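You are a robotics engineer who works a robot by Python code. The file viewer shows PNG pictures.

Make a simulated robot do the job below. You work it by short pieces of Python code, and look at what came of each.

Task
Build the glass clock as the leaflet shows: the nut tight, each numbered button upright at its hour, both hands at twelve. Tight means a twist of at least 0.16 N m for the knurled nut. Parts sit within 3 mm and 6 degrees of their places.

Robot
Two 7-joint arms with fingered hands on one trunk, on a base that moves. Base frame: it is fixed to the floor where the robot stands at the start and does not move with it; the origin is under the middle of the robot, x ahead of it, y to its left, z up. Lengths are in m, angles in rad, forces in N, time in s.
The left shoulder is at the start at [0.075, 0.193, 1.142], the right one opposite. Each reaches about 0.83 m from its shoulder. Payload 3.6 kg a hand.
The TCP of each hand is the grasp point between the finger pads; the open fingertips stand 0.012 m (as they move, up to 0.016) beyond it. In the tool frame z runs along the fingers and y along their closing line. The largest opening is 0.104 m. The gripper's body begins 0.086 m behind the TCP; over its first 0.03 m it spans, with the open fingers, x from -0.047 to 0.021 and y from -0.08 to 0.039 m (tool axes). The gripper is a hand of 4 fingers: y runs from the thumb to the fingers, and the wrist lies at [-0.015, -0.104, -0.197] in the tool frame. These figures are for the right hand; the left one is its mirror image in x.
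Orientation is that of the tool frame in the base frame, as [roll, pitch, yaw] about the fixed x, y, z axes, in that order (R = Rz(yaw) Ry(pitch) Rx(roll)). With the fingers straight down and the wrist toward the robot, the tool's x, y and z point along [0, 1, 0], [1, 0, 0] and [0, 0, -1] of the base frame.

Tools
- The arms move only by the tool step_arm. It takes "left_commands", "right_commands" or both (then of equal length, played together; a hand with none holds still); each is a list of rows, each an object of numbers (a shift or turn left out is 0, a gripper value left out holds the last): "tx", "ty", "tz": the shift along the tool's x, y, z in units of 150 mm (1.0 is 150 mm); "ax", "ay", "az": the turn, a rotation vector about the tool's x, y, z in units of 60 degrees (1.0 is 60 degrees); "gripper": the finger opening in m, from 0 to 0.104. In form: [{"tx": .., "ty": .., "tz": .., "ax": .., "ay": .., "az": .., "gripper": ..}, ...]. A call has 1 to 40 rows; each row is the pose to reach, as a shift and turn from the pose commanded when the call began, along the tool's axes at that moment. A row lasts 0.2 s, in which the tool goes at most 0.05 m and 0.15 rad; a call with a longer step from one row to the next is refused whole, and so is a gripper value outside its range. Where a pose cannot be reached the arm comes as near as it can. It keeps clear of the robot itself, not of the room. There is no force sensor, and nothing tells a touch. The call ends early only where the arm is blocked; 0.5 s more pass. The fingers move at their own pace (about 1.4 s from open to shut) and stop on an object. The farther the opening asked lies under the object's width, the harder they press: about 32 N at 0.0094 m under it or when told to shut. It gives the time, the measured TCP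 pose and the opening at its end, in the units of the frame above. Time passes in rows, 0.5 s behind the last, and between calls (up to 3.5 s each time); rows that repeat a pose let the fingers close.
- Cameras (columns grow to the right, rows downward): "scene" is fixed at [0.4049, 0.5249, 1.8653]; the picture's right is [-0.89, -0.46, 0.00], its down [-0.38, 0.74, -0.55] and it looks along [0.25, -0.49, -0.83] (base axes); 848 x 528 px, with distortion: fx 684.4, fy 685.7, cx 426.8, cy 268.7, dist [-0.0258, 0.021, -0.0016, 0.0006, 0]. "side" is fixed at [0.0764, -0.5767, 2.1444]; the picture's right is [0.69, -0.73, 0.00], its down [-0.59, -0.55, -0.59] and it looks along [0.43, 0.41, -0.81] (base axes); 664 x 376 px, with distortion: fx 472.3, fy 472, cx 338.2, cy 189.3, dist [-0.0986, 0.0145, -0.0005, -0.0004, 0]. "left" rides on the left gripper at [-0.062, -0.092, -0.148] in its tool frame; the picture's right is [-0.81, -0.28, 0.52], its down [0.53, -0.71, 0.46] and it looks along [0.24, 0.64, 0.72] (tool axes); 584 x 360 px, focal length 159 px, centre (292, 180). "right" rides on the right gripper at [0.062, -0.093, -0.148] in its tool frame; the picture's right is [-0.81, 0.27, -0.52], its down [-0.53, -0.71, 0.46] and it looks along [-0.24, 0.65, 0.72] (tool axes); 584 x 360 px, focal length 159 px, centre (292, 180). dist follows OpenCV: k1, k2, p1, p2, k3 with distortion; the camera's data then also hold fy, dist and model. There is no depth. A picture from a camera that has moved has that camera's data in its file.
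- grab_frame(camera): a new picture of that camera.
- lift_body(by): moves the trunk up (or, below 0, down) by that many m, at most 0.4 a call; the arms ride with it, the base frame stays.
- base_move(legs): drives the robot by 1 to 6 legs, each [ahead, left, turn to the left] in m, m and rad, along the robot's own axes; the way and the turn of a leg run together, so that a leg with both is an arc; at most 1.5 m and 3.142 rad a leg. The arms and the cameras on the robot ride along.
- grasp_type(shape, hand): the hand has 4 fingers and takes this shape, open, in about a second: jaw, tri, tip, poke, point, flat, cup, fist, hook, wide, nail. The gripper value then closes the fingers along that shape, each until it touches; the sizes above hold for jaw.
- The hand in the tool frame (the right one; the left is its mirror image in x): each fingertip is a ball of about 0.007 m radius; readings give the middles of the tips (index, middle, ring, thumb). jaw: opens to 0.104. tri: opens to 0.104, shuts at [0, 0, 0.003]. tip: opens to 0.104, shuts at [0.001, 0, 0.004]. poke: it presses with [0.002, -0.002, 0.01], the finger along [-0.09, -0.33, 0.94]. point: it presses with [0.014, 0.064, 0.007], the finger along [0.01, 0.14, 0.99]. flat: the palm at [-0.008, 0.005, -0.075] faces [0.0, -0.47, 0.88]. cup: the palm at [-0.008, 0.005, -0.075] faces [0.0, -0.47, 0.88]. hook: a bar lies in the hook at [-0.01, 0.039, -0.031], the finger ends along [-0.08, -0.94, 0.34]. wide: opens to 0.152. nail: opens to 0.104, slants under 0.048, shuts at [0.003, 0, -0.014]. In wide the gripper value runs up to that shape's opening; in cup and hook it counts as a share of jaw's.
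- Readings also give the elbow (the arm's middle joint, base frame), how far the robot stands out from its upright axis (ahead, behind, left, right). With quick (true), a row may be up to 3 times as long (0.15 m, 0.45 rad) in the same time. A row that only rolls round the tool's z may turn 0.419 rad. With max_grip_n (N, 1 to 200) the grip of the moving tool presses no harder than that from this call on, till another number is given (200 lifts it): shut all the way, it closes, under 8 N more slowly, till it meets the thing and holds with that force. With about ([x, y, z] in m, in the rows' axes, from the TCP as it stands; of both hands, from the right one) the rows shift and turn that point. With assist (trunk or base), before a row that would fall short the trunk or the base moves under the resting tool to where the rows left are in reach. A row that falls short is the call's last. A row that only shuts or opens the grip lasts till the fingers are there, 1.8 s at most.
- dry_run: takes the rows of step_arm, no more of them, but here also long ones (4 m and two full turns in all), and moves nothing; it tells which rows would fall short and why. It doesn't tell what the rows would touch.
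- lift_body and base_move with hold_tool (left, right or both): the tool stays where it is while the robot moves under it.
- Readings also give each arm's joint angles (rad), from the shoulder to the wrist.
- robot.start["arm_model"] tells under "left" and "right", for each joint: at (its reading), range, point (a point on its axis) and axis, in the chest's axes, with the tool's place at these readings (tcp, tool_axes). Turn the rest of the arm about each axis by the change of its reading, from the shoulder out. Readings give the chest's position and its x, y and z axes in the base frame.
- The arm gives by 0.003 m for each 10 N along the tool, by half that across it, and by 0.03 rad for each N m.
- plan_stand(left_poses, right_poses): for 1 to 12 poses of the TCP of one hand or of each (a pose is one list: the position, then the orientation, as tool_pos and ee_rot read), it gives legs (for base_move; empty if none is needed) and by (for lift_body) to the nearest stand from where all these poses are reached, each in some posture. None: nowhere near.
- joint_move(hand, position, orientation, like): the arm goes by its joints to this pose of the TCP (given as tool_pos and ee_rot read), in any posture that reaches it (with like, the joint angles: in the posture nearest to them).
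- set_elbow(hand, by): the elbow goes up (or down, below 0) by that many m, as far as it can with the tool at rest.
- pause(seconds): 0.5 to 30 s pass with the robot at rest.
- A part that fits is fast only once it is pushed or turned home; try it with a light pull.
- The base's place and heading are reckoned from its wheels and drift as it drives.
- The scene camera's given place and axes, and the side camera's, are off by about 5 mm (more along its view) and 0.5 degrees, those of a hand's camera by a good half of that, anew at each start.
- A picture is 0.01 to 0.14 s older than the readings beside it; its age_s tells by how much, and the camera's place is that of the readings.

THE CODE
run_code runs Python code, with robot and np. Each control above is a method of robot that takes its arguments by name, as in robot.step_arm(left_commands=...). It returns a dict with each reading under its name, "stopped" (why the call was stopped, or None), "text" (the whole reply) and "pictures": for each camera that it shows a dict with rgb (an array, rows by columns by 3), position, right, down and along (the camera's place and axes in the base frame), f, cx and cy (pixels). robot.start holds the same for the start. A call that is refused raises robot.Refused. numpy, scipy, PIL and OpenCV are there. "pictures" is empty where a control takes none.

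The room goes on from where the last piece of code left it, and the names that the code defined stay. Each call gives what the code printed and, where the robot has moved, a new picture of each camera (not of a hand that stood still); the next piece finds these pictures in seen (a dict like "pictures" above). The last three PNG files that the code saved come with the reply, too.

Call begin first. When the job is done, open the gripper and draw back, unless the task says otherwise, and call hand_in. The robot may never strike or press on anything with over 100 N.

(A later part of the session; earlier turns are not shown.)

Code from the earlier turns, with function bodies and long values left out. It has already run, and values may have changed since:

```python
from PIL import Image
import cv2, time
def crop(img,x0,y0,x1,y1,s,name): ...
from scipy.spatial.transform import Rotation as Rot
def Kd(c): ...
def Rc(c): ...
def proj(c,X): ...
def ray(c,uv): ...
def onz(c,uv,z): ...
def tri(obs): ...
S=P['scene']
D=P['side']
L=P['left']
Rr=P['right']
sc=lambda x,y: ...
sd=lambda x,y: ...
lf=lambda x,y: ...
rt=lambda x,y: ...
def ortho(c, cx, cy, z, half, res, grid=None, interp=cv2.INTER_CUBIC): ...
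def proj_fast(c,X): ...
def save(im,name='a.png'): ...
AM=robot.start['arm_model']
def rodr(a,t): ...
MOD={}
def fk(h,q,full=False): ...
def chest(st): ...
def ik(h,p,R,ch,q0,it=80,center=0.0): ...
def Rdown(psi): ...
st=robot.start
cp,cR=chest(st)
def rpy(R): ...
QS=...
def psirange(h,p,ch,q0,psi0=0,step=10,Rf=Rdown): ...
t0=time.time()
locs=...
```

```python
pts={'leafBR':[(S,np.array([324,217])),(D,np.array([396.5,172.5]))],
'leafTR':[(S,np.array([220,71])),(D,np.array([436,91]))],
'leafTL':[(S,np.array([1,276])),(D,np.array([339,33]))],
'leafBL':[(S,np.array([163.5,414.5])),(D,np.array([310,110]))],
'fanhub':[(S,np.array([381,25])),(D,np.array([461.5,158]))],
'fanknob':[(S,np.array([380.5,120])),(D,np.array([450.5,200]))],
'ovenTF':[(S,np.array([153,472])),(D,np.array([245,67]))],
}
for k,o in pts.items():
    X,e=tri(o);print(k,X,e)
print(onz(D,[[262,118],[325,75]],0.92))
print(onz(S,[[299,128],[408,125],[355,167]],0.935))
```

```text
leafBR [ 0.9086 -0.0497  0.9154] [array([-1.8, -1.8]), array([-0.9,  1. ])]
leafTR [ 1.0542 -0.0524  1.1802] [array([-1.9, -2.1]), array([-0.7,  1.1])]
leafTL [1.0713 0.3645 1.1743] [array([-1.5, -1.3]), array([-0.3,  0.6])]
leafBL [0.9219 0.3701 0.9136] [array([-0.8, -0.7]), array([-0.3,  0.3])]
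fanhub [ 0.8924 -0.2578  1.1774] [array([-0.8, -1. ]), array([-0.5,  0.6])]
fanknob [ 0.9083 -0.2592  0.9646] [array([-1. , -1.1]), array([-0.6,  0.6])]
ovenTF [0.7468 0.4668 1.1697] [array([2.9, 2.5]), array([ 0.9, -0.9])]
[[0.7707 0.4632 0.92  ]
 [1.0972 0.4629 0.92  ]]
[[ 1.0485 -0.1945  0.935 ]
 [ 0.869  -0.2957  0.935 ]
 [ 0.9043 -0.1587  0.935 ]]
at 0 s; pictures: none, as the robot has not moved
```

```python
LOG=[];PICS=[]
ST=dict(robot.start)
def upd(r,tag=''):
    global ST
    ST.update({k:v for k,v in r.items() if k!='pictures'})
    LOG.append((tag,{k:v for k,v in r.items() if k not in('pictures','text')},{k:{kk:vv for kk,vv in v.items() if kk!='rgb'} for k,v in r.get('pictures',{}).items()}))
    if r.get('stopped'): print('STOPPED',tag,r['stopped'])
    return r
def meas(h,st=None):
    st=st or ST
    return np.array(st[h+'_tool_pos']),Rot.from_euler('xyz',st[h+'_ee_rot']).as_matrix()
def fkw(h,st=None):
    st=st or ST
    cp,cR=chest(st);p,R=fk(h,st[h+'_joint angles']);return cp+cR@p,cR@R
r=upd(robot.base_move(legs=[[0.25,0.04,0]]))
print(r['text']);print(r['pictures'].keys())
```

```text
t: 2.4
left_tool_pos: [0.7507, 0.276, 1.1672]
left_ee_rot: [3.142, 0.0, 1.577]
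left_grip_width: 0.1038
left_shape: jaw
left_fingertips: [[-0.0057, 0.058, 0.0033], [0.0106, 0.0591, 0.0042], [0.0284, 0.0599, -0.0001], [-0.0004, -0.0591, 0.0022]]
left_joint angles: [2.011, 0.817, -0.642, 1.869, 1.176, -2.011, 0.735]
left_elbow: [0.5435, 0.4491, 1.1424]
right_tool_pos: [0.6311, -0.1191, 1.2189]
right_ee_rot: [3.14, 0.0, 1.575]
right_grip_width: 0.1039
right_shape: jaw
right_fingertips: [[0.0061, 0.0578, 0.0029], [-0.0111, 0.0594, 0.0045], [-0.0277, 0.0588, 0.0004], [-0.001, -0.0588, 0.0026]]
right_joint angles: [2.529, 0.852, -0.979, 2.117, -1.466, 2.011, -1.895]
right_elbow: [0.5139, -0.3716, 1.2523]
trunk travel left (down, up): [-0.375, 0.161]
robot x, y, heading: [0.2414, 0.0405, 0.004]
stands out: [0.587, 0.266, 0.487, 0.485]
chest position: [0.2991, 0.0391, 1.1516]
chest axes: [[0.8655, 0.0044, -0.5009], [-0.0051, 1.0, 0.0], [0.5009, 0.0025, 0.8655]]
dict_keys([])
at 2 s; pictures: scene, right, left, side
```

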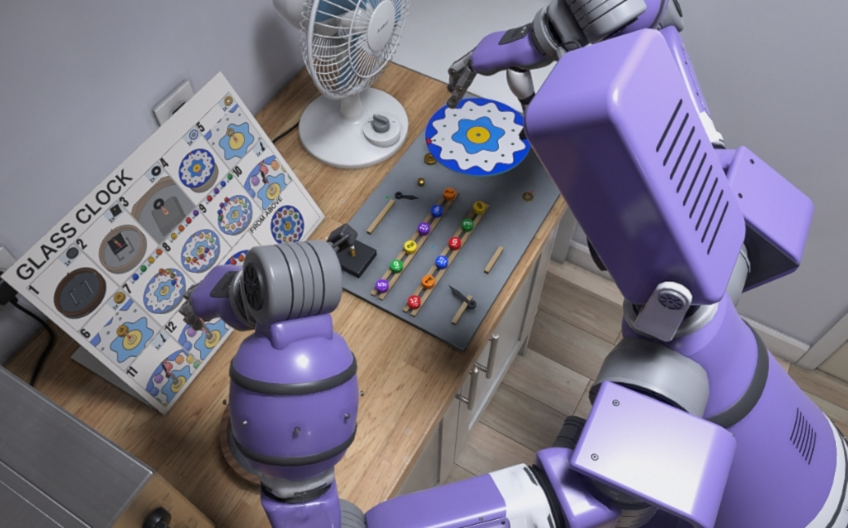

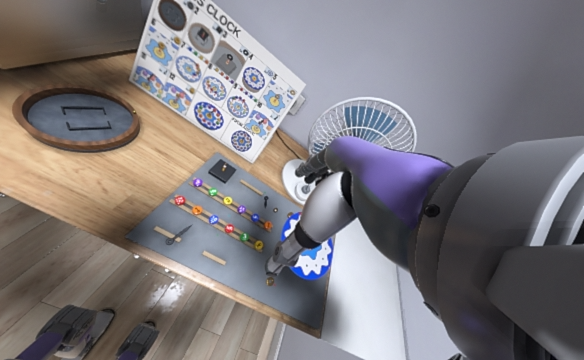

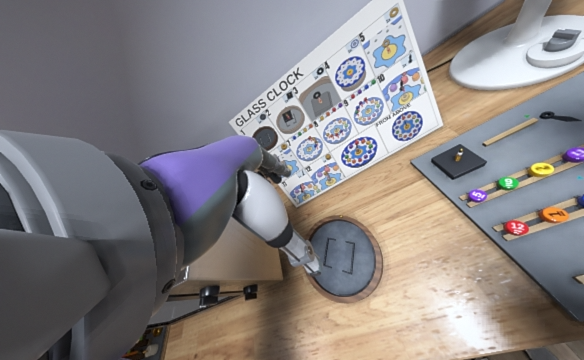

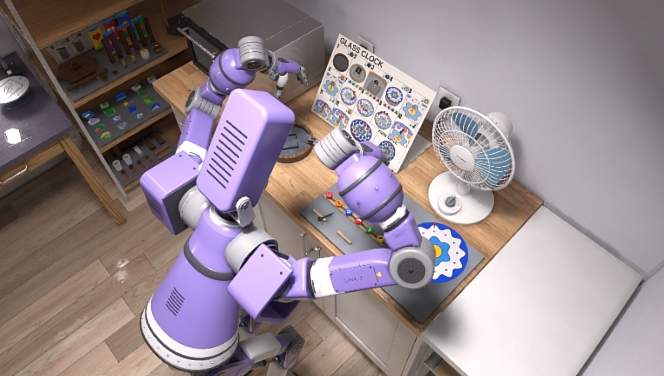

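```python
def Rz(d): return Rot.from_euler('z',d,degrees=True).as_matrix()
def Ry(d): return Rot.from_euler('y',d,degrees=True).as_matrix()
def Rx(d): return Rot.from_euler('x',d,degrees=True).as_matrix()
def RT(psi,tilt=0,roll=0): return Rz(psi)@Ry(-tilt)@Rx(roll)@Rdown(0)
CMD={h:fkw(h) for h in('left','right')}
def sync(h=None):
    for hh in([h] if h else('left','right')): CMD[hh]=fkw(hh)
def interp(p0,R0,p1,R1,v,w):
    rv=Rot.from_matrix(R0.T@R1).as_rotvec()
    n=max(1,int(np.ceil(max(np.linalg.norm(p1-p0)/v,np.linalg.norm(rv)/w)-1e-9)))
    return [(p0+(p1-p0)*k/n,R0@Rot.from_rotvec(rv*k/n).as_matrix()) for k in range(1,n+1)]
def torow(c,p,R,g=None):
    t=c[1].T@(p-c[0])/0.15;a=Rot.from_matrix(c[1].T@R).as_rotvec()/np.radians(60)
    d=dict(tx=float(t[0]),ty=float(t[1]),tz=float(t[2]),ax=float(a[0]),ay=float(a[1]),az=float(a[2]))
    if g is not None:d['gripper']=float(g)
    return d
def obst(X):
    # distance of points to the room (rough)
    X=np.atleast_2d(X);out={}
    def box(lo,hi):
        d=np.maximum(np.maximum(np.array(lo)-X,X-np.array(hi)),0);return np.linalg.norm(d,axis=1)
    out['counter']=box([0.555,-1.2,0],[1.2,1.3,0.92])
    out['oven']=np.minimum(box([0.745,0.46,0.9],[1.2,1.0,1.18]),box([0.69,0.49,1.08],[0.75,1.0,1.17]))
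    out['fan']=np.minimum(box([0.87,-0.40,1.04],[1.1,-0.11,1.33]),box([0.86,-0.35,0.9],[1.06,-0.15,0.97]))
    n=np.array([-0.87,0,0.49]);s=(X-np.array([0.905,0,0.92]))@n
    dy=np.maximum(np.maximum(-0.06-X[:,1],X[:,1]-0.375),0)
    out['leaflet']=np.hypot(np.maximum(s,0),dy)
    return out
def spheres(h,q,ch):
    p,R,ps,axs=fk(h,q,True);cp,cR=ch;W=lambda v:cp+np.atleast_2d(v)@cR.T
    sx=1 if h=='right' else -1
    T=lambda v:p+R@(np.array(v)*[sx,1,1])
    L=[(T([0.062,-0.093,-0.148]),0.028,'cam'),(T([-0.015,-0.02,-0.1]),0.045,'palm'),(T([-0.015,0.035,-0.05]),0.035,'fing'),(T([-0.015,-0.07,-0.15]),0.045,'hand'),(T([-0.015,-0.104,-0.197]),0.05,'wr')]
    for a,rr in((0,0.06),(0.25,0.065),(0.5,0.075),(0.75,0.06),(1,0.055)): L.append((ps[5]*(1-a)+ps[3]*a,rr,'fore'))
    L.append(((ps[3]+ps[1])/2,0.055,'upper'))
    return W(np.array([l[0] for l in L])),np.array([l[1] for l in L]),[l[2] for l in L]
def clear(h,q,ch=None):
    ch=ch or chest(ST);X,rr,nm=spheres(h,q,ch);best=(9,'')
    for k,d in obst(X).items():
        i=np.argmin(d-rr)
        if d[i]-rr[i]<best[0]:best=(round(float(d[i]-rr[i]),3),k+'/'+nm[i])
    o='left' if h=='right' else 'right'
    Y,r2,n2=spheres(o,ST[o+'_joint angles'],chest(ST))
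    d=np.linalg.norm(X[:,None]-Y[None],axis=2)-rr[:,None]-r2[None]
    i,j=np.unravel_index(d.argmin(),d.shape)
    return best,(round(float(d.min()),3),nm[i]+'/'+n2[j])
def check(h,poses,q=None,ch=None):
    q=np.array(ST[h+'_joint angles'] if q is None else q);ch=ch or chest(ST);w=(9,'');wo=(9,'');emax=0
    for p,R in poses:
        q,e,m=ik(h,p,R,ch,q,it=25,center=0.05);emax=max(emax,e)
        a,b=clear(h,q,ch);w=min(w,a);wo=min(wo,b)
    return dict(err=round(emax,4),room=w,other=wo,q=np.round(q,2),margin=round(float(m),2))
def path(h,wps,v=0.03,w=0.12):
    c=CMD[h];out=[]
    for p,R in wps:
        p=c[0] if p is None else np.array(p,float);R=c[1] if R is None else R
        out+=interp(c[0],c[1],p,R,v,w);c=(p,R)
    return out
def play(h,poses,g=None,force=None,tag='',**kw):
    r=None
    gs=g if isinstance(g,(list,tuple,np.ndarray)) else [g]*len(poses)
    i=0
    while i<len(poses):
        c=CMD[h];seg=[]
        while i<len(poses) and len(seg)<40 and (not seg or np.linalg.norm(Rot.from_matrix(c[1].T@poses[i][1]).as_rotvec())<2.9):
            seg.append((poses[i],gs[i]));i+=1
        rows=[torow(c,p,R,gg) for (p,R),gg in seg]
        a={h+'_commands':rows};a.update(kw)
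        if force is not None:a['max_grip_n']=force
        r=upd(robot.step_arm(**a),tag)
        CMD[h]=seg[-1][0]
        if r.get('stopped') or 'short' in r['text']:
            print('!!',r['text'][:600]);sync(h);r['bad']=True;break
    return r
def go(h,p=None,R=None,g=None,v=0.03,w=0.12,force=None,via=(),chk=True,minc=0.01,**kw):
    ps=path(h,list(via)+[(p,R)],v,w)
    if chk and (len(ps)>2):
        c=check(h,ps[::2]+ps[-1:])
        if c['err']>0.004 or c['room'][0]<minc or c['other'][0]<0.0: raise RuntimeError(str(c))
    return play(h,ps,g,force,**kw)
def show(h):
    p,R=fkw(h);pm,Rm=meas(h)
    print(h,'cmd',CMD[h][0],'fk',p,'meas',pm,'rotErr(deg)',np.degrees(Rot.from_matrix(Rm@CMD[h][1].T).as_rotvec()).round(2),'w',ST[h+'_grip_width'],'q',ST[h+'_joint angles'])
def grab(cam):
    r=robot.grab_frame(camera=cam);c=r['pictures'][cam];c['st']=dict(ST);c['name']=cam;PICS.append(c);return c
tp=np.array([0.60,-0.30,1.06]);tR=RT(-15,55)
ps=path('right',[([0.60,-0.2,1.2],RT(-10,25)),(tp,tR)])
print(check('right',ps))
print(robot.dry_run(right_commands=[torow(CMD['right'],p,R) for p,R in ps])['text'])
```

```text
{'err': np.float64(0.1026), 'room': (0.106, 'counter/palm'), 'other': (0.266, 'cam/cam'), 'q': array([ 2.65,  2.57, -2.17,  2.51, -2.86,  0.14, -2.33]), 'margin': 0.0}
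right hand would fall short: row 4, 5, 6, 7, 8, 9, 10 (row 4: joint 4 at its end (1 is at the shoulder); short by 0.016 m and 0.087 rad; the last pose is in reach with the trunk moved by 0.15 m; with assist the robot looks for a place from which the rows are in reach)
right fingertips at the last pose, as now bent (base frame): [[0.637, -0.303, 1.105], [0.634, -0.32, 1.105], [0.626, -0.335, 1.108], [0.57, -0.291, 1.01]]
at 2 s; pictures: scene, side
```

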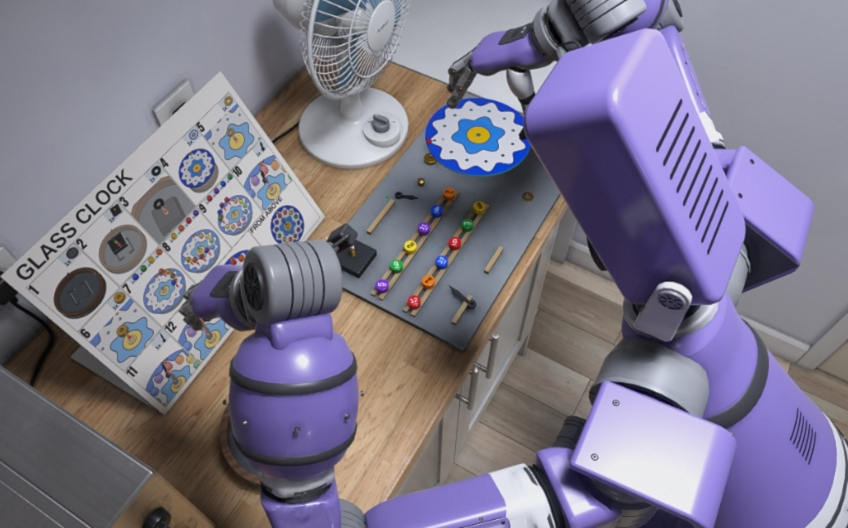

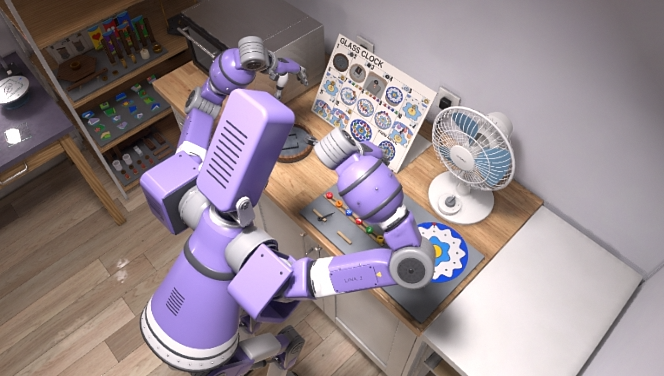

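```python
tp=np.array([0.735,-0.19,1.02]);tR=RT(-50,42)
ps=path('right',[([0.70,-0.16,1.15],RT(-20,15)),(tp,tR)])
print(check('right',ps))
r=go('right',tp,tR,via=[([0.70,-0.16,1.15],RT(-20,15))],g=0.04)
show('right');print(r['text'][-900:]);print(r['pictures'].keys())
c=grab('right');crop(c['rgb'],100,150,484,360,3,'a.png')
```

```text
{'err': np.float64(0.0), 'room': (0.116, 'counter/palm'), 'other': (0.224, 'cam/cam'), 'q': array([ 2.73,  0.35, -2.43,  2.3 , -2.12,  1.99, -0.47]), 'margin': 0.02}
right cmd [ 0.735 -0.19   1.02 ] fk [ 0.7346 -0.188   1.0209] meas [ 0.7361 -0.1887  1.0202] rotErr(deg) [-0.13 -0.26 -0.07] w 0.039 q [2.714, 0.372, -2.398, 2.304, -2.136, 2.021, -0.483]
gertips: [[-0.0057, 0.058, 0.0033], [0.0106, 0.0591, 0.0042], [0.0284, 0.0599, -0.0001], [-0.0004, -0.0591, 0.0022]]
left_joint angles: [2.014, 0.815, -0.642, 1.868, 1.178, -2.012, 0.735]
left_elbow: [0.5434, 0.4486, 1.145]
right_tool_pos: [0.7361, -0.1887, 1.0202]
right_ee_rot: [2.404, -0.002, 0.697]
right_grip_width: 0.039
right_shape: jaw
right_fingertips: [[0.0058, 0.0271, 0.0041], [-0.011, 0.0267, 0.0044], [-0.0276, 0.0271, -0.0004], [-0.0002, -0.0288, 0.003]]
right_joint angles: [2.714, 0.372, -2.398, 2.304, -2.136, 2.021, -0.483]
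right_elbow: [0.5739, -0.249, 1.296]
right joints allow a turn about the tool's z of: [4.189, -0.698]
trunk travel left (down, up): [-0.375, 0.161]
robot x, y, heading: [0.2416, 0.0406, 0.004]
stands out: [0.587, 0.266, 0.487, 0.359]
chest position: [0.2994, 0.0404, 1.151]
chest axes: [[0.8649, 0.0043, -0.502], [-0.005, 1.0, 0.0], [0.502, 0.0025, 0.8649]]
dict_keys([])
at 5 s; pictures: scene, right, side, a.png
```

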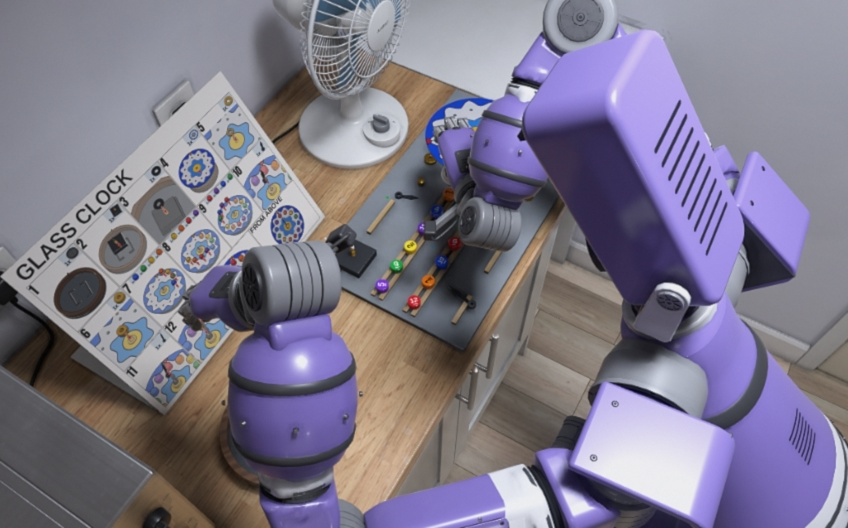

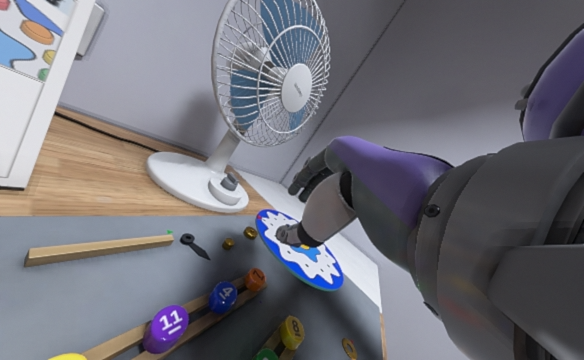

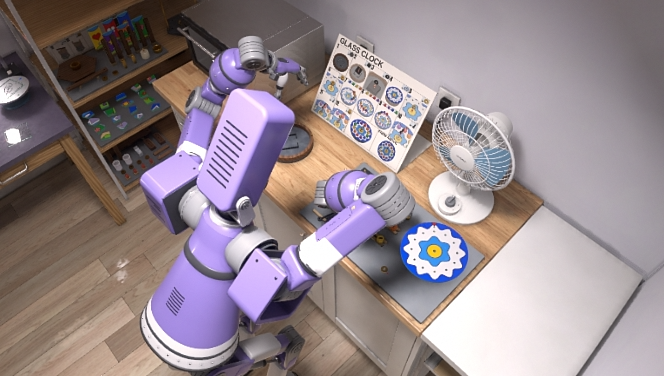

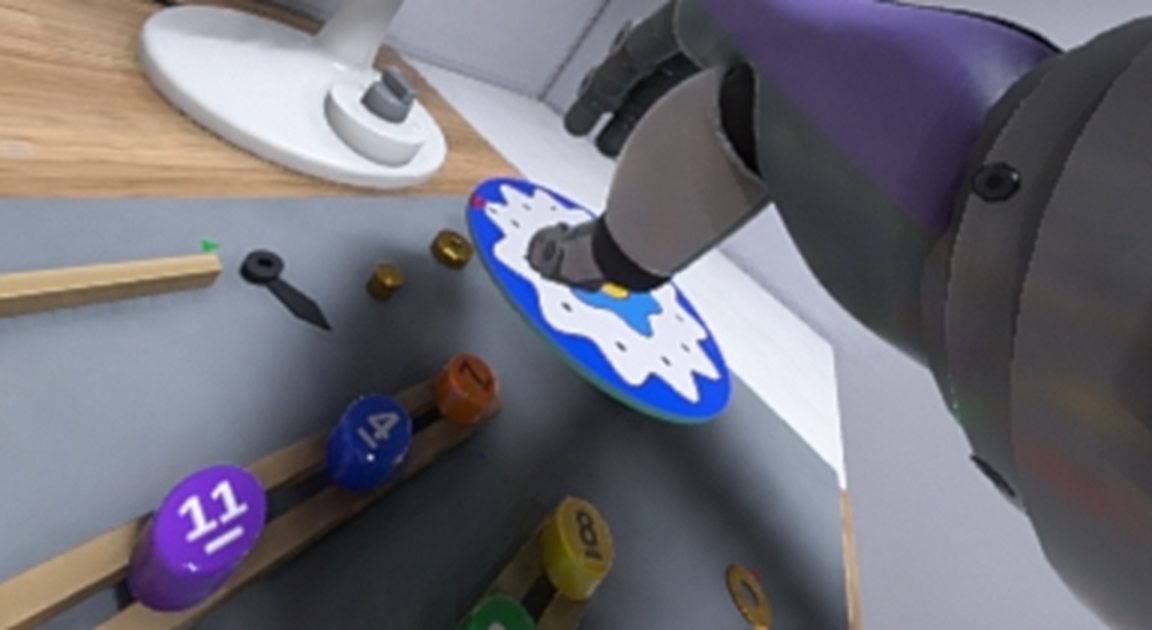

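```python
print(onz(L,[lf(1225,385)],0.925), onz(L,[lf(1225,385)],0.94))
print(proj(c,onz(L,[lf(1225,385)],0.925)))
print(c['position'],Rc(c))
for cc,st_ in((Rr,robot.start),(c,ST)):
  for f in(meas,fkw):
    p,R=f('right',st_);print(R.T@(cc['position']-p),np.degrees(Rot.from_matrix(R.T@Rc(cc).T).as_rotvec()))
crop(L['rgb'],470,30,584,100,10,'a.png')
im=c['rgb'].astype(float);im=(255*(im/255)**0.55).astype(np.uint8)
crop(im,220,190,380,340,6,'b.png')
```

```text
[[ 0.6826 -0.2806  0.925 ]] [[ 0.6725 -0.2633  0.94  ]]
[[304.5611 280.3738]]
[ 0.6751 -0.0192  1.0697] [[-0.7149 -0.4101  0.5664]
 [-0.5493 -0.1718 -0.8177]
 [ 0.4326 -0.8957 -0.1025]]
[ 0.0619 -0.0948 -0.1499] [-33.4051  48.3366 142.4733]
[ 0.062  -0.0931 -0.1491] [-33.3538  48.2078 142.4339]
[ 0.0621 -0.092  -0.1503] [-33.3846  48.306  142.4543]
[ 0.0623 -0.0916 -0.1488] [-33.2122  48.3908 142.3732]
at 5 s; pictures: a.png, b.png
```

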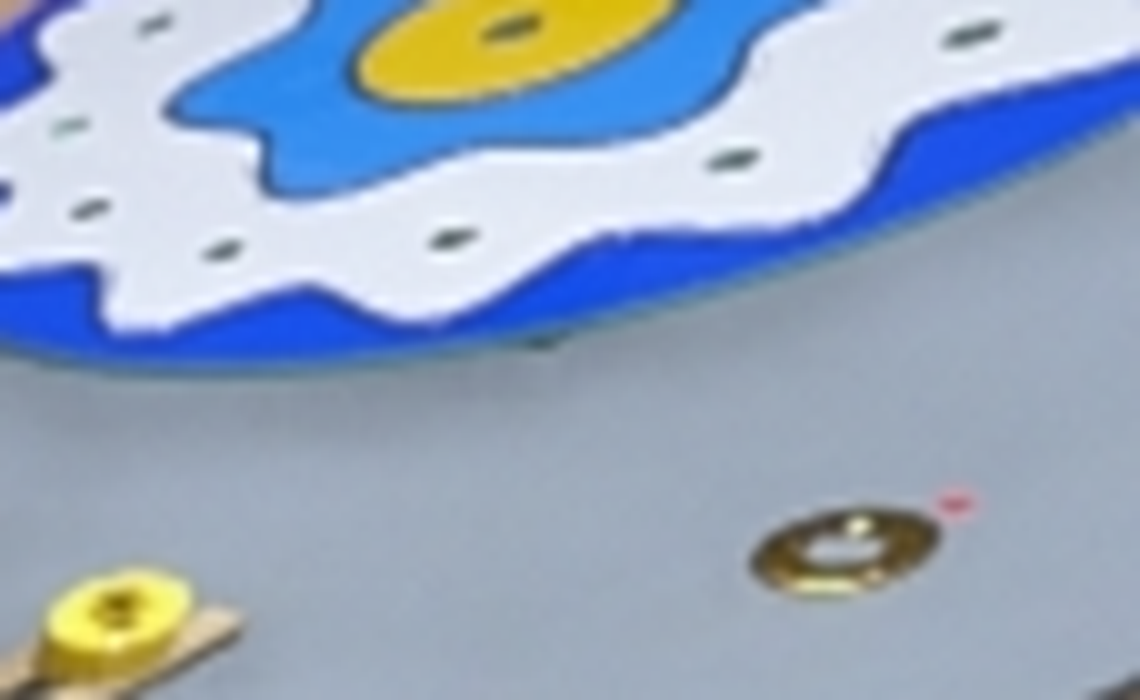

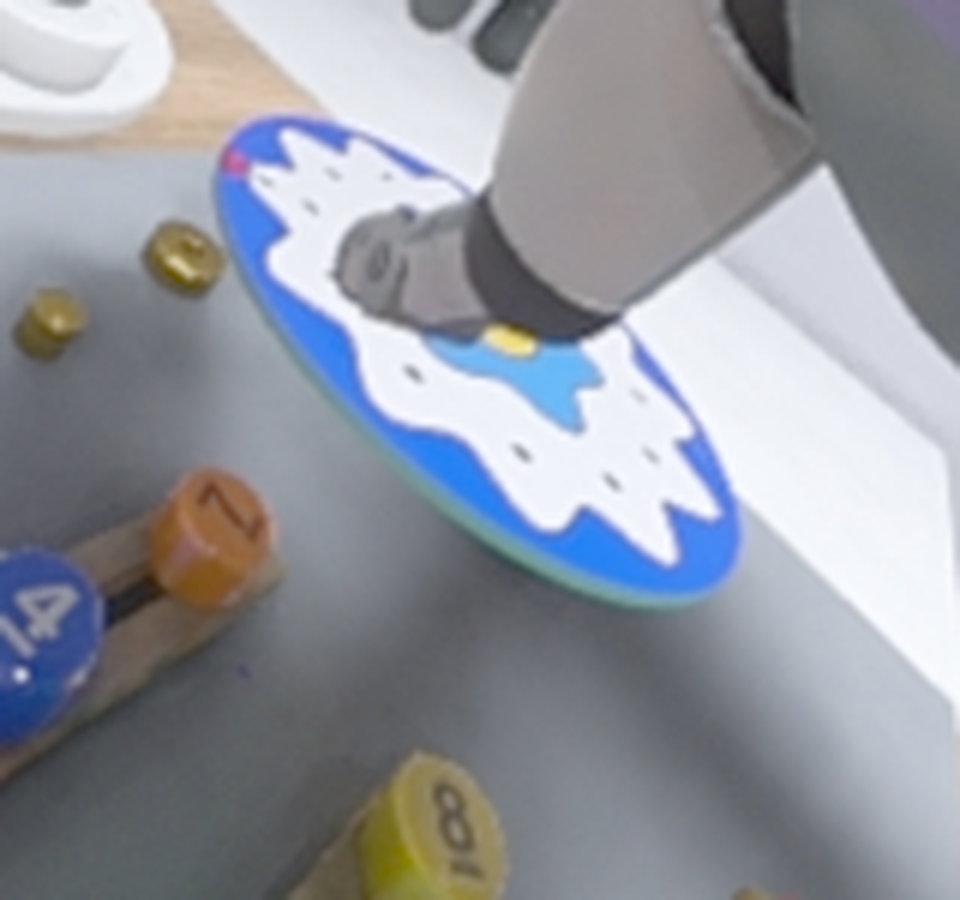

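```python
CAMT={'right':np.array([0.062,-0.093,-0.1485]),'left':np.array([-0.062,-0.092,-0.1485])}
CAMR={}
for h,cc in(('right',Rr),('left',L)):
    p,R=meas(h,robot.start);CAMR[h]=Rc(cc)@R   # rows right,down,along in tool axes
def vcam(h,p,R):
    M=CAMR[h]@R.T
    return dict(position=np.array(p)+R@CAMT[h],right=M[0],down=M[1],along=M[2],f=159.1,cx=292.,cy=180.)
res=[]
for psi in(-80,-65,-50):
  for tilt in(45,55,65):
    for roll in(0,-15,-30):
      for tp in([0.70,-0.2,1.02],[0.74,-0.22,1.02],[0.66,-0.25,1.02],[0.7,-0.27,1.02]):
        tR=RT(psi,tilt,roll);ck=check('right',path('right',[(tp,tR)],0.05,0.2))
        v=vcam('right',tp,tR)
        if ck['err']<0.002: res.append((round(v['position'][2],3),psi,tilt,roll,tp,ck['room'],v['position'].round(3),proj(v,[0.69,-0.29,0.925]).round(0)))
for x in sorted(res,key=lambda x:x[0])[:14]:print(x)
```

```text
(np.float64(1.023), -50, 45, -30, [0.7, -0.2, 1.02], (0.075, 'counter/cam'), array([ 0.711, -0.015,  1.023]), array([[247., 247.]]))
(np.float64(1.023), -50, 45, -30, [0.74, -0.22, 1.02], (0.075, 'counter/cam'), array([ 0.751, -0.035,  1.023]), array([[259., 273.]]))
(np.float64(1.044), -65, 45, -15, [0.7, -0.2, 1.02], (0.096, 'counter/cam'), array([ 0.723, -0.017,  1.044]), array([[257., 244.]]))
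(np.float64(1.044), -65, 45, -15, [0.74, -0.22, 1.02], (0.096, 'counter/cam'), array([ 0.763, -0.037,  1.044]), array([[272., 267.]]))
(np.float64(1.044), -50, 45, -15, [0.7, -0.2, 1.02], (0.096, 'counter/cam'), array([ 0.675, -0.017,  1.044]), array([[266., 255.]]))
(np.float64(1.044), -50, 45, -15, [0.74, -0.22, 1.02], (0.096, 'counter/cam'), array([ 0.715, -0.037,  1.044]), array([[279., 280.]]))
(np.float64(1.059), -80, 45, 0, [0.7, -0.2, 1.02], (0.106, 'counter/fore'), array([ 0.731, -0.021,  1.059]), array([[264., 243.]]))
(np.float64(1.059), -80, 45, 0, [0.74, -0.22, 1.02], (0.092, 'fan/cam'), array([ 0.771, -0.041,  1.059]), array([[283., 262.]]))
(np.float64(1.059), -80, 45, 0, [0.66, -0.25, 1.02], (0.106, 'counter/fore'), array([ 0.691, -0.071,  1.059]), array([[235., 246.]]))
(np.float64(1.059), -65, 45, 0, [0.7, -0.2, 1.02], (0.106, 'counter/fore'), array([ 0.684, -0.019,  1.059]), array([[275., 252.]]))
(np.float64(1.059), -65, 45, 0, [0.74, -0.22, 1.02], (0.106, 'counter/fore'), array([ 0.724, -0.039,  1.059]), array([[291., 274.]]))
(np.float64(1.059), -50, 45, 0, [0.7, -0.2, 1.02], (0.106, 'counter/fore'), array([ 0.638, -0.029,  1.059]), array([[285., 262.]]))
(np.float64(1.059), -50, 45, 0, [0.74, -0.22, 1.02], (0.106, 'counter/fore'), array([ 0.678, -0.049,  1.059]), array([[299., 287.]]))
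at 5 s; pictures: none, as the robot has not moved
```

```python
r=go('right',[0.73,-0.215,1.0],RT(-48,45,-30),g=0.01,v=0.02,w=0.08)
show('right')
c=grab('right');
def gam(im,g=0.6): return (255*(im/255.)**g).astype(np.uint8)
crop(gam(c['rgb']),170,170,370,350,5,'a.png')
```

```text
right cmd [ 0.73  -0.215  1.   ] fk [ 0.731  -0.2129  0.9992] meas [ 0.7316 -0.2144  0.9992] rotErr(deg) [-0.18  0.1  -0.03] w 0.0094 q [2.639, 0.113, -2.552, 1.958, -1.782, 2.023, -0.695]
at 7 s; pictures: scene, right, side, a.png
```

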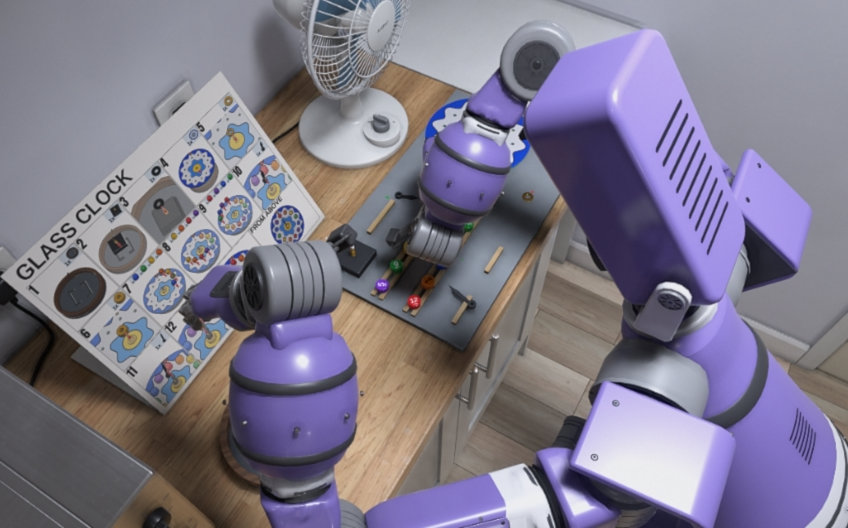

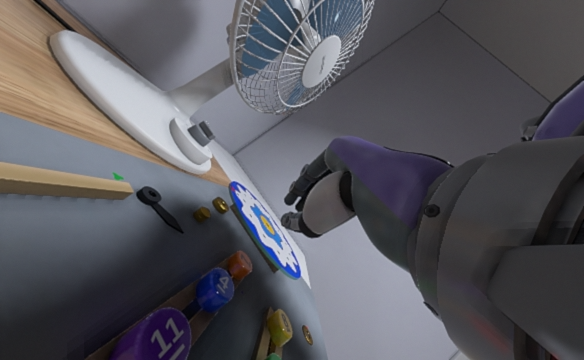

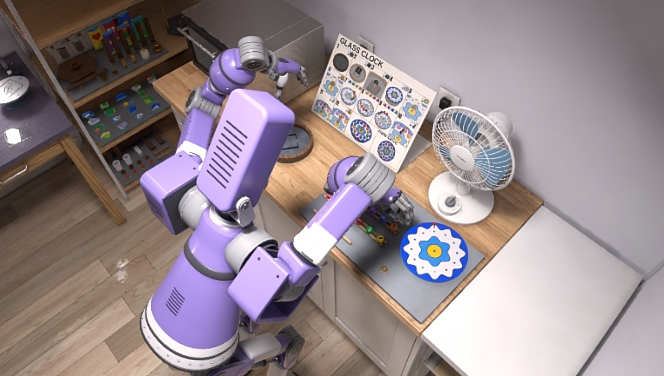

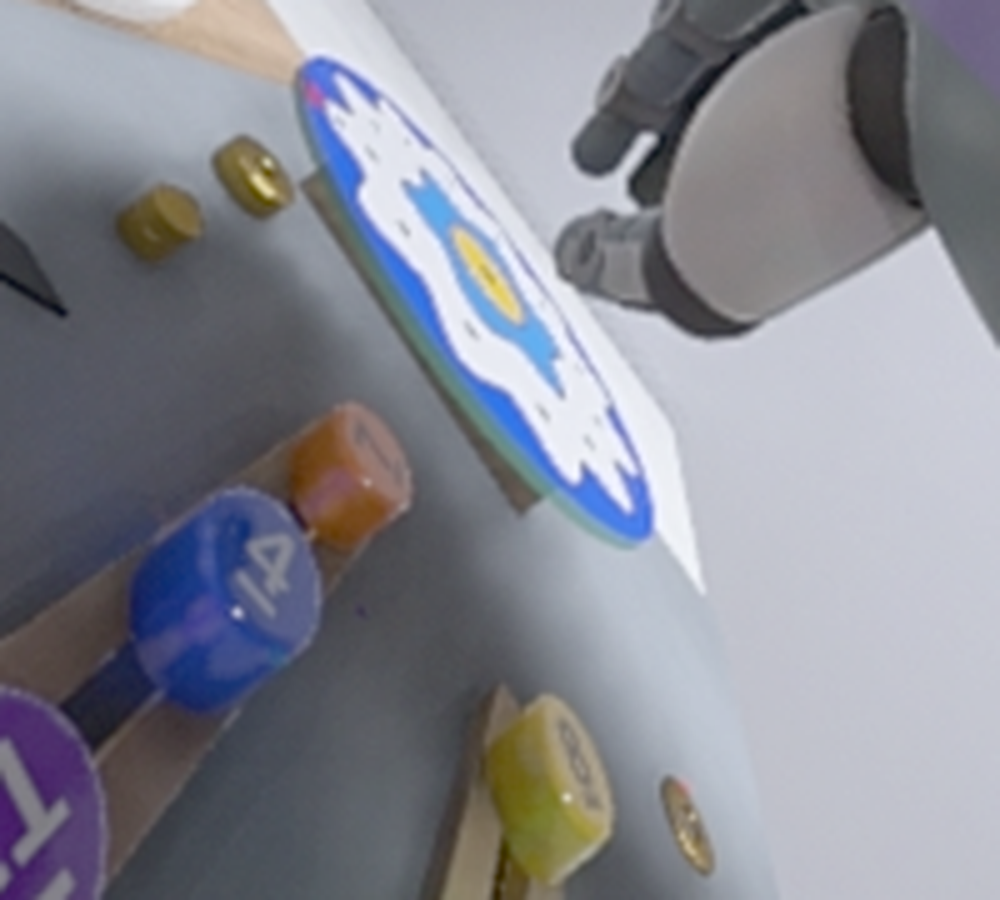

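```python
r=go('right',[0.74,-0.46,1.06],RT(-85,0),via=[([0.72,-0.25,1.08],RT(-55,25,-10))],v=0.03,w=0.1)
show('right')
c=grab('right');print(c['position'])
save(ortho(c,0.72,-0.29,0.925,0.18,0.0004,0.04),'a.png')
```

```text
right cmd [ 0.74 -0.46  1.06] fk [ 0.7424 -0.4606  1.0611] meas [ 0.7414 -0.461   1.0606] rotErr(deg) [0.01 0.23 0.1 ] w 0.0094 q [2.723, 1.185, -2.016, 1.576, -1.99, 1.848, -1.438]
[ 0.7967 -0.3622  1.2112]
at 10 s; pictures: scene, right, side, a.png
```

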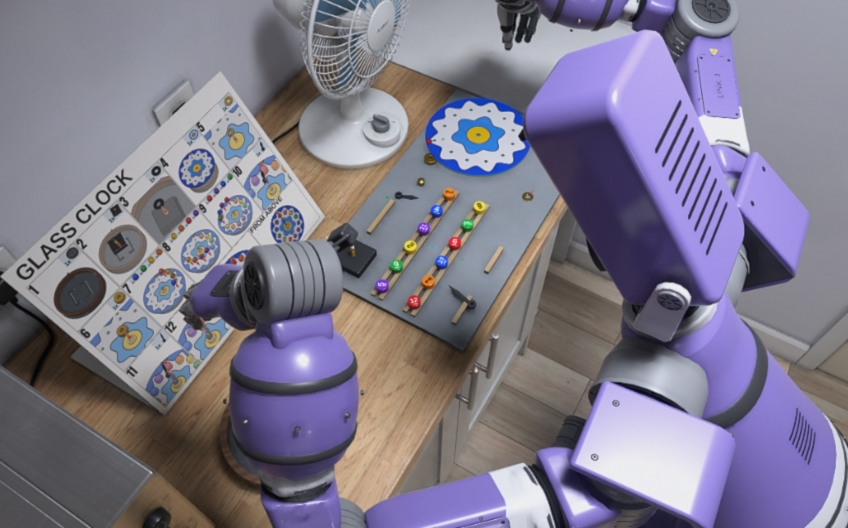

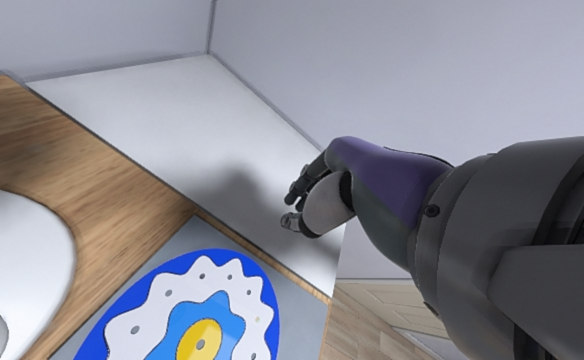

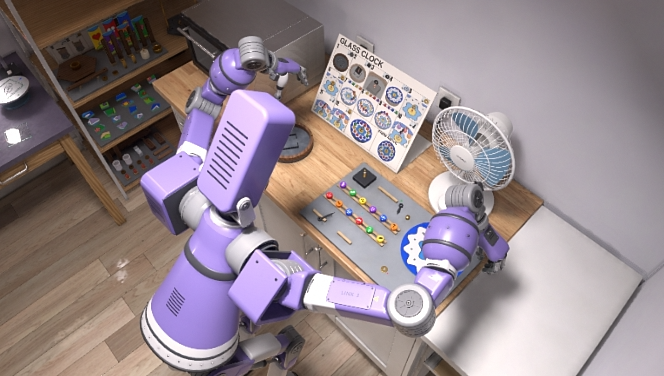

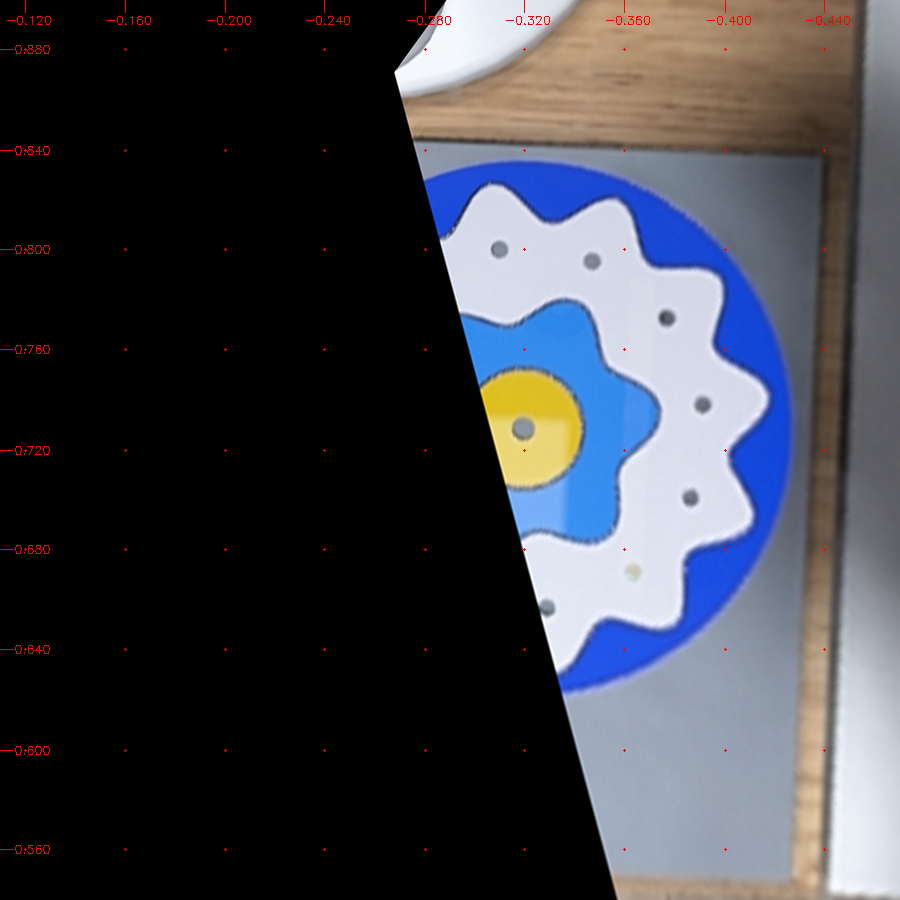

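```python
def stack(cam,n=6):
    cs=[robot.grab_frame(camera=cam)['pictures'][cam] for _ in range(n)]
    c=dict(cs[0]);c['rgbf']=np.mean([x['rgb'].astype(np.float32) for x in cs],0);c['rgb']=np.clip(c['rgbf']+0.5,0,255).astype(np.uint8);c['st']=dict(ST);c['name']=cam
    c['sd']=np.std([x['rgb'].astype(np.float32) for x in cs],0).mean();c['pos_sd']=np.std([x['position'] for x in cs],0)
    PICS.append(c);return c
t0=time.time();c=stack('right');print(c['sd'],c['pos_sd'],time.time()-t0)
cf=dict(c);cf['rgb']=c['rgbf']
o=ortho(cf,0.74,-0.335,0.925,0.08,0.0003)
g=o[...,1]+o[...,2]
m=np.median(g[150:200,230:300]);a=np.clip((g-m)*8+128,0,255).astype(np.uint8)
g=o.sum(2);m=np.median(g[200:260,430:480]);b=np.clip((g-m)*5+128,0,255).astype(np.uint8)
save(np.hstack([a,b]),'a.png')
```

```text
5.6419535 [0. 0. 0.] 4.384455442428589
at 10 s; pictures: a.png
```

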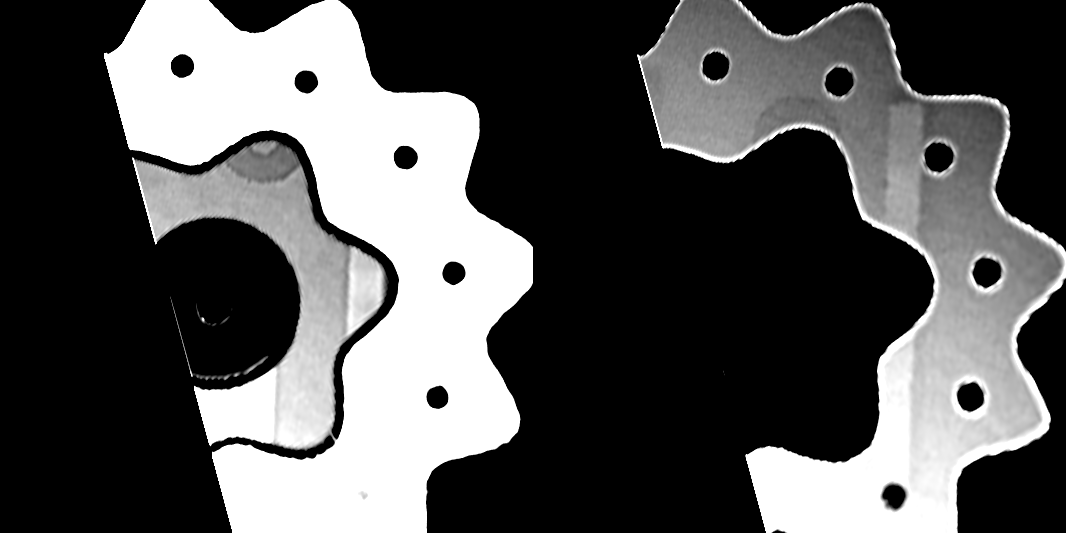

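```python
r=go('right',[0.68,-0.33,1.08],RT(-40,10),v=0.03,w=0.1)
r=upd(robot.lift_body(by=0.12));print(r['text'])
sync()
ch=chest(ST)
for h in('left','right'):
    sh=ch[0]+ch[1]@MOD[h]['pt'][1];print(h,sh)
    print({k:psirange(h,p,ch,QS[h][0],int(np.degrees(np.arctan2(p[1]-sh[1],p[0]-sh[0])))) for k,p in locs.items()})
```

```text
t: 13.9
left_tool_pos: [0.7532, 0.2768, 1.2844]
left_ee_rot: [-3.14, 0.0, 1.577]
left_grip_width: 0.1038
left_shape: jaw
left_fingertips: [[-0.0057, 0.058, 0.0033], [0.0106, 0.0591, 0.0042], [0.0284, 0.0599, -0.0001], [-0.0004, -0.0591, 0.0022]]
left_joint angles: [1.703, 0.712, -0.588, 1.74, 1.021, -1.993, 0.613]
left_elbow: [0.5212, 0.4217, 1.26]
right_tool_pos: [0.6816, -0.3299, 1.1986]
right_ee_rot: [2.969, -0.005, 0.87]
right_grip_width: 0.0094
right_shape: jaw
right_fingertips: [[0.0054, 0.0122, 0.0036], [-0.0108, 0.0123, 0.0042], [-0.0271, 0.0136, -0.0005], [-0.0005, -0.0134, 0.0028]]
right_joint angles: [1.689, 1.328, -1.007, 2.213, -2.208, 1.834, -1.798]
right_elbow: [0.3821, -0.448, 1.2674]
trunk travel left (down, up): [-0.495, 0.041]
robot x, y, heading: [0.2417, 0.0406, 0.004]
stands out: [0.588, 0.26, 0.463, 0.561]
chest position: [0.2592, 0.0396, 1.2787]
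chest axes: [[0.9602, 0.0049, -0.2794], [-0.0051, 1.0, 0.0], [0.2794, 0.0014, 0.9602]]
left [0.2774 0.2323 1.2731]
{'case': [-181, 149], 'mov': [-102, 68], 'b12': [-235, 95], 'b7': [-102, 8], 'nut': None}
right [ 0.2794 -0.1529  1.2731]
{'case': [24, 54], 'mov': [-93, 47], 'b12': [-245, 65], 'b7': [-273, 37], 'nut': [-129, 21]}
at 14 s; pictures: scene, right, left, side
```

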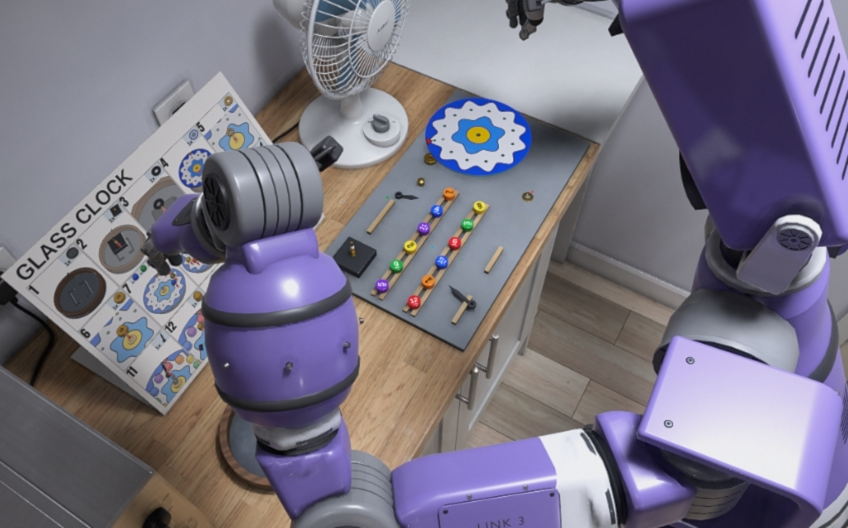

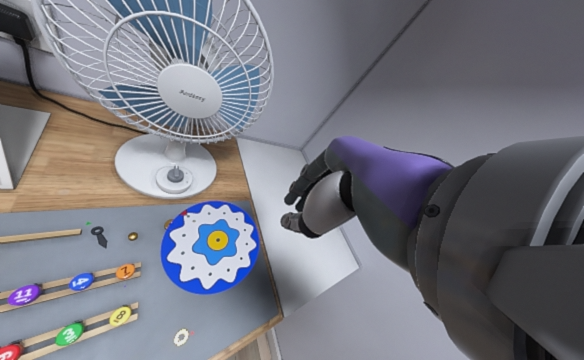

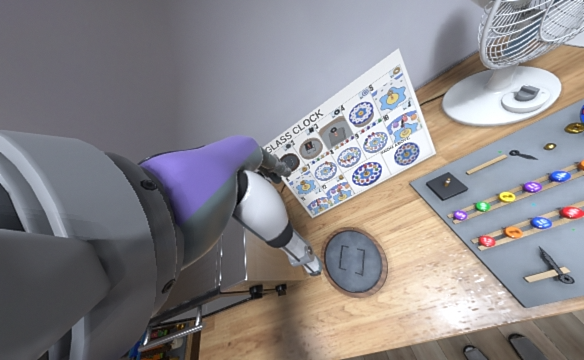

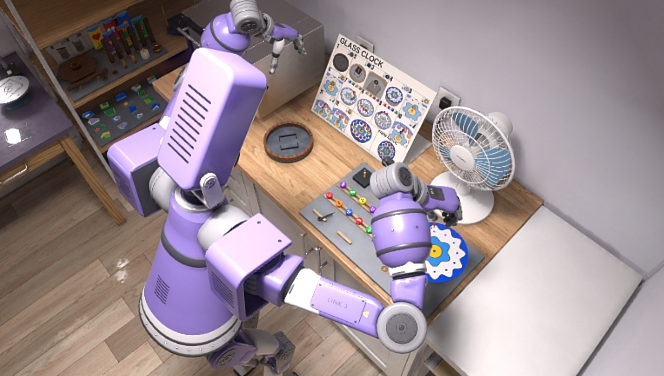

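```python
r=upd(robot.base_move(legs=[[0.06,0.01,0]]));sync();print(ST['robot x, y, heading'])
CAL=[]
def view(h,p,R,n=3,**kw):
    go(h,p,R,v=0.04,w=0.14,**kw);c=stack(h,n);c['cmd']=CMD[h];CAL.append(c);return c
for p,R in [([0.72,-0.37,1.06],RT(-30,0)),([0.72,-0.36,1.03],RT(10,-10)),([0.72,-0.38,1.05],RT(-75,-10)),([0.70,-0.27,1.05],RT(-55,10)),([0.72,-0.2,1.03],RT(-20,-10)),([0.72,-0.17,1.05],RT(30,0)),([0.76,-0.08,1.06],RT(0,10))]:
    try: view('right',p,R);show('right')
    except RuntimeError as e: print(p,e)
def mosaic(ims,nc=3,s=1):
    ims=[cv2.resize(i,None,fx=s,fy=s,interpolation=cv2.INTER_AREA if s<1 else cv2.INTER_CUBIC) if s!=1 else i for i in ims]
    while len(ims)%nc: ims.append(np.zeros_like(ims[0]))
    return np.vstack([np.hstack(ims[i:i+nc]) for i in range(0,len(ims),nc)])
save(mosaic([c['rgb'][:,:400] for c in CAL],4,0.8))
```

```text
[0.3016, 0.0486, 0.014]
right cmd [ 0.72 -0.37  1.06] fk [ 0.7205 -0.3685  1.0595] meas [ 0.72   -0.3679  1.0584] rotErr(deg) [-0.29  0.06 -0.07] w 0.0094 q [1.384, 1.597, -1.162, 2.143, -2.194, 1.239, -1.941]
right cmd [ 0.72 -0.36  1.03] fk [ 0.7213 -0.3594  1.0302] meas [ 0.7211 -0.3592  1.0301] rotErr(deg) [ 0.13 -0.09  0.15] w 0.0094 q [1.34, 1.553, -1.145, 1.881, -1.684, 1.021, -2.958]
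right cmd [ 0.72 -0.38  1.05] fk [ 0.7209 -0.3779  1.0513] meas [ 0.7204 -0.3793  1.05  ] rotErr(deg) [-0.07  0.04  0.01] w 0.0094 q [1.484, 1.37, -1.178, 1.93, -2.089, 1.747, -1.335]
right cmd [ 0.7  -0.27  1.05] fk [ 0.7027 -0.2674  1.0519] meas [ 0.7029 -0.2696  1.051 ] rotErr(deg) [ 0.21 -0.41 -0.16] w 0.0094 q [1.44, 1.187, -1.288, 2.386, -2.499, 2.004, -1.18]
right cmd [ 0.72 -0.2   1.03] fk [ 0.7211 -0.1985  1.0315] meas [ 0.7213 -0.2005  1.0313] rotErr(deg) [-0.15 -0.07 -0.04] w 0.0094 q [1.463, 1.185, -1.225, 2.232, -2.162, 1.548, -1.78]
right cmd [ 0.72 -0.17  1.05] fk [ 0.7204 -0.1694  1.051 ] meas [ 0.7213 -0.1701  1.0499] rotErr(deg) [-0.03 -0.06 -0.02] w 0.0094 q [1.422, 1.349, -1.183, 2.246, -1.923, 1.0, -2.705]
right cmd [ 0.76 -0.08  1.06] fk [ 0.7588 -0.0787  1.0614] meas [ 0.7584 -0.0808  1.0608] rotErr(deg) [ 0.11 -0.06  0.13] w 0.0094 q [1.454, 0.911, -1.262, 2.339, -2.557, 1.539, -1.812]
at 28 s; pictures: scene, right, left, side, a.png
```

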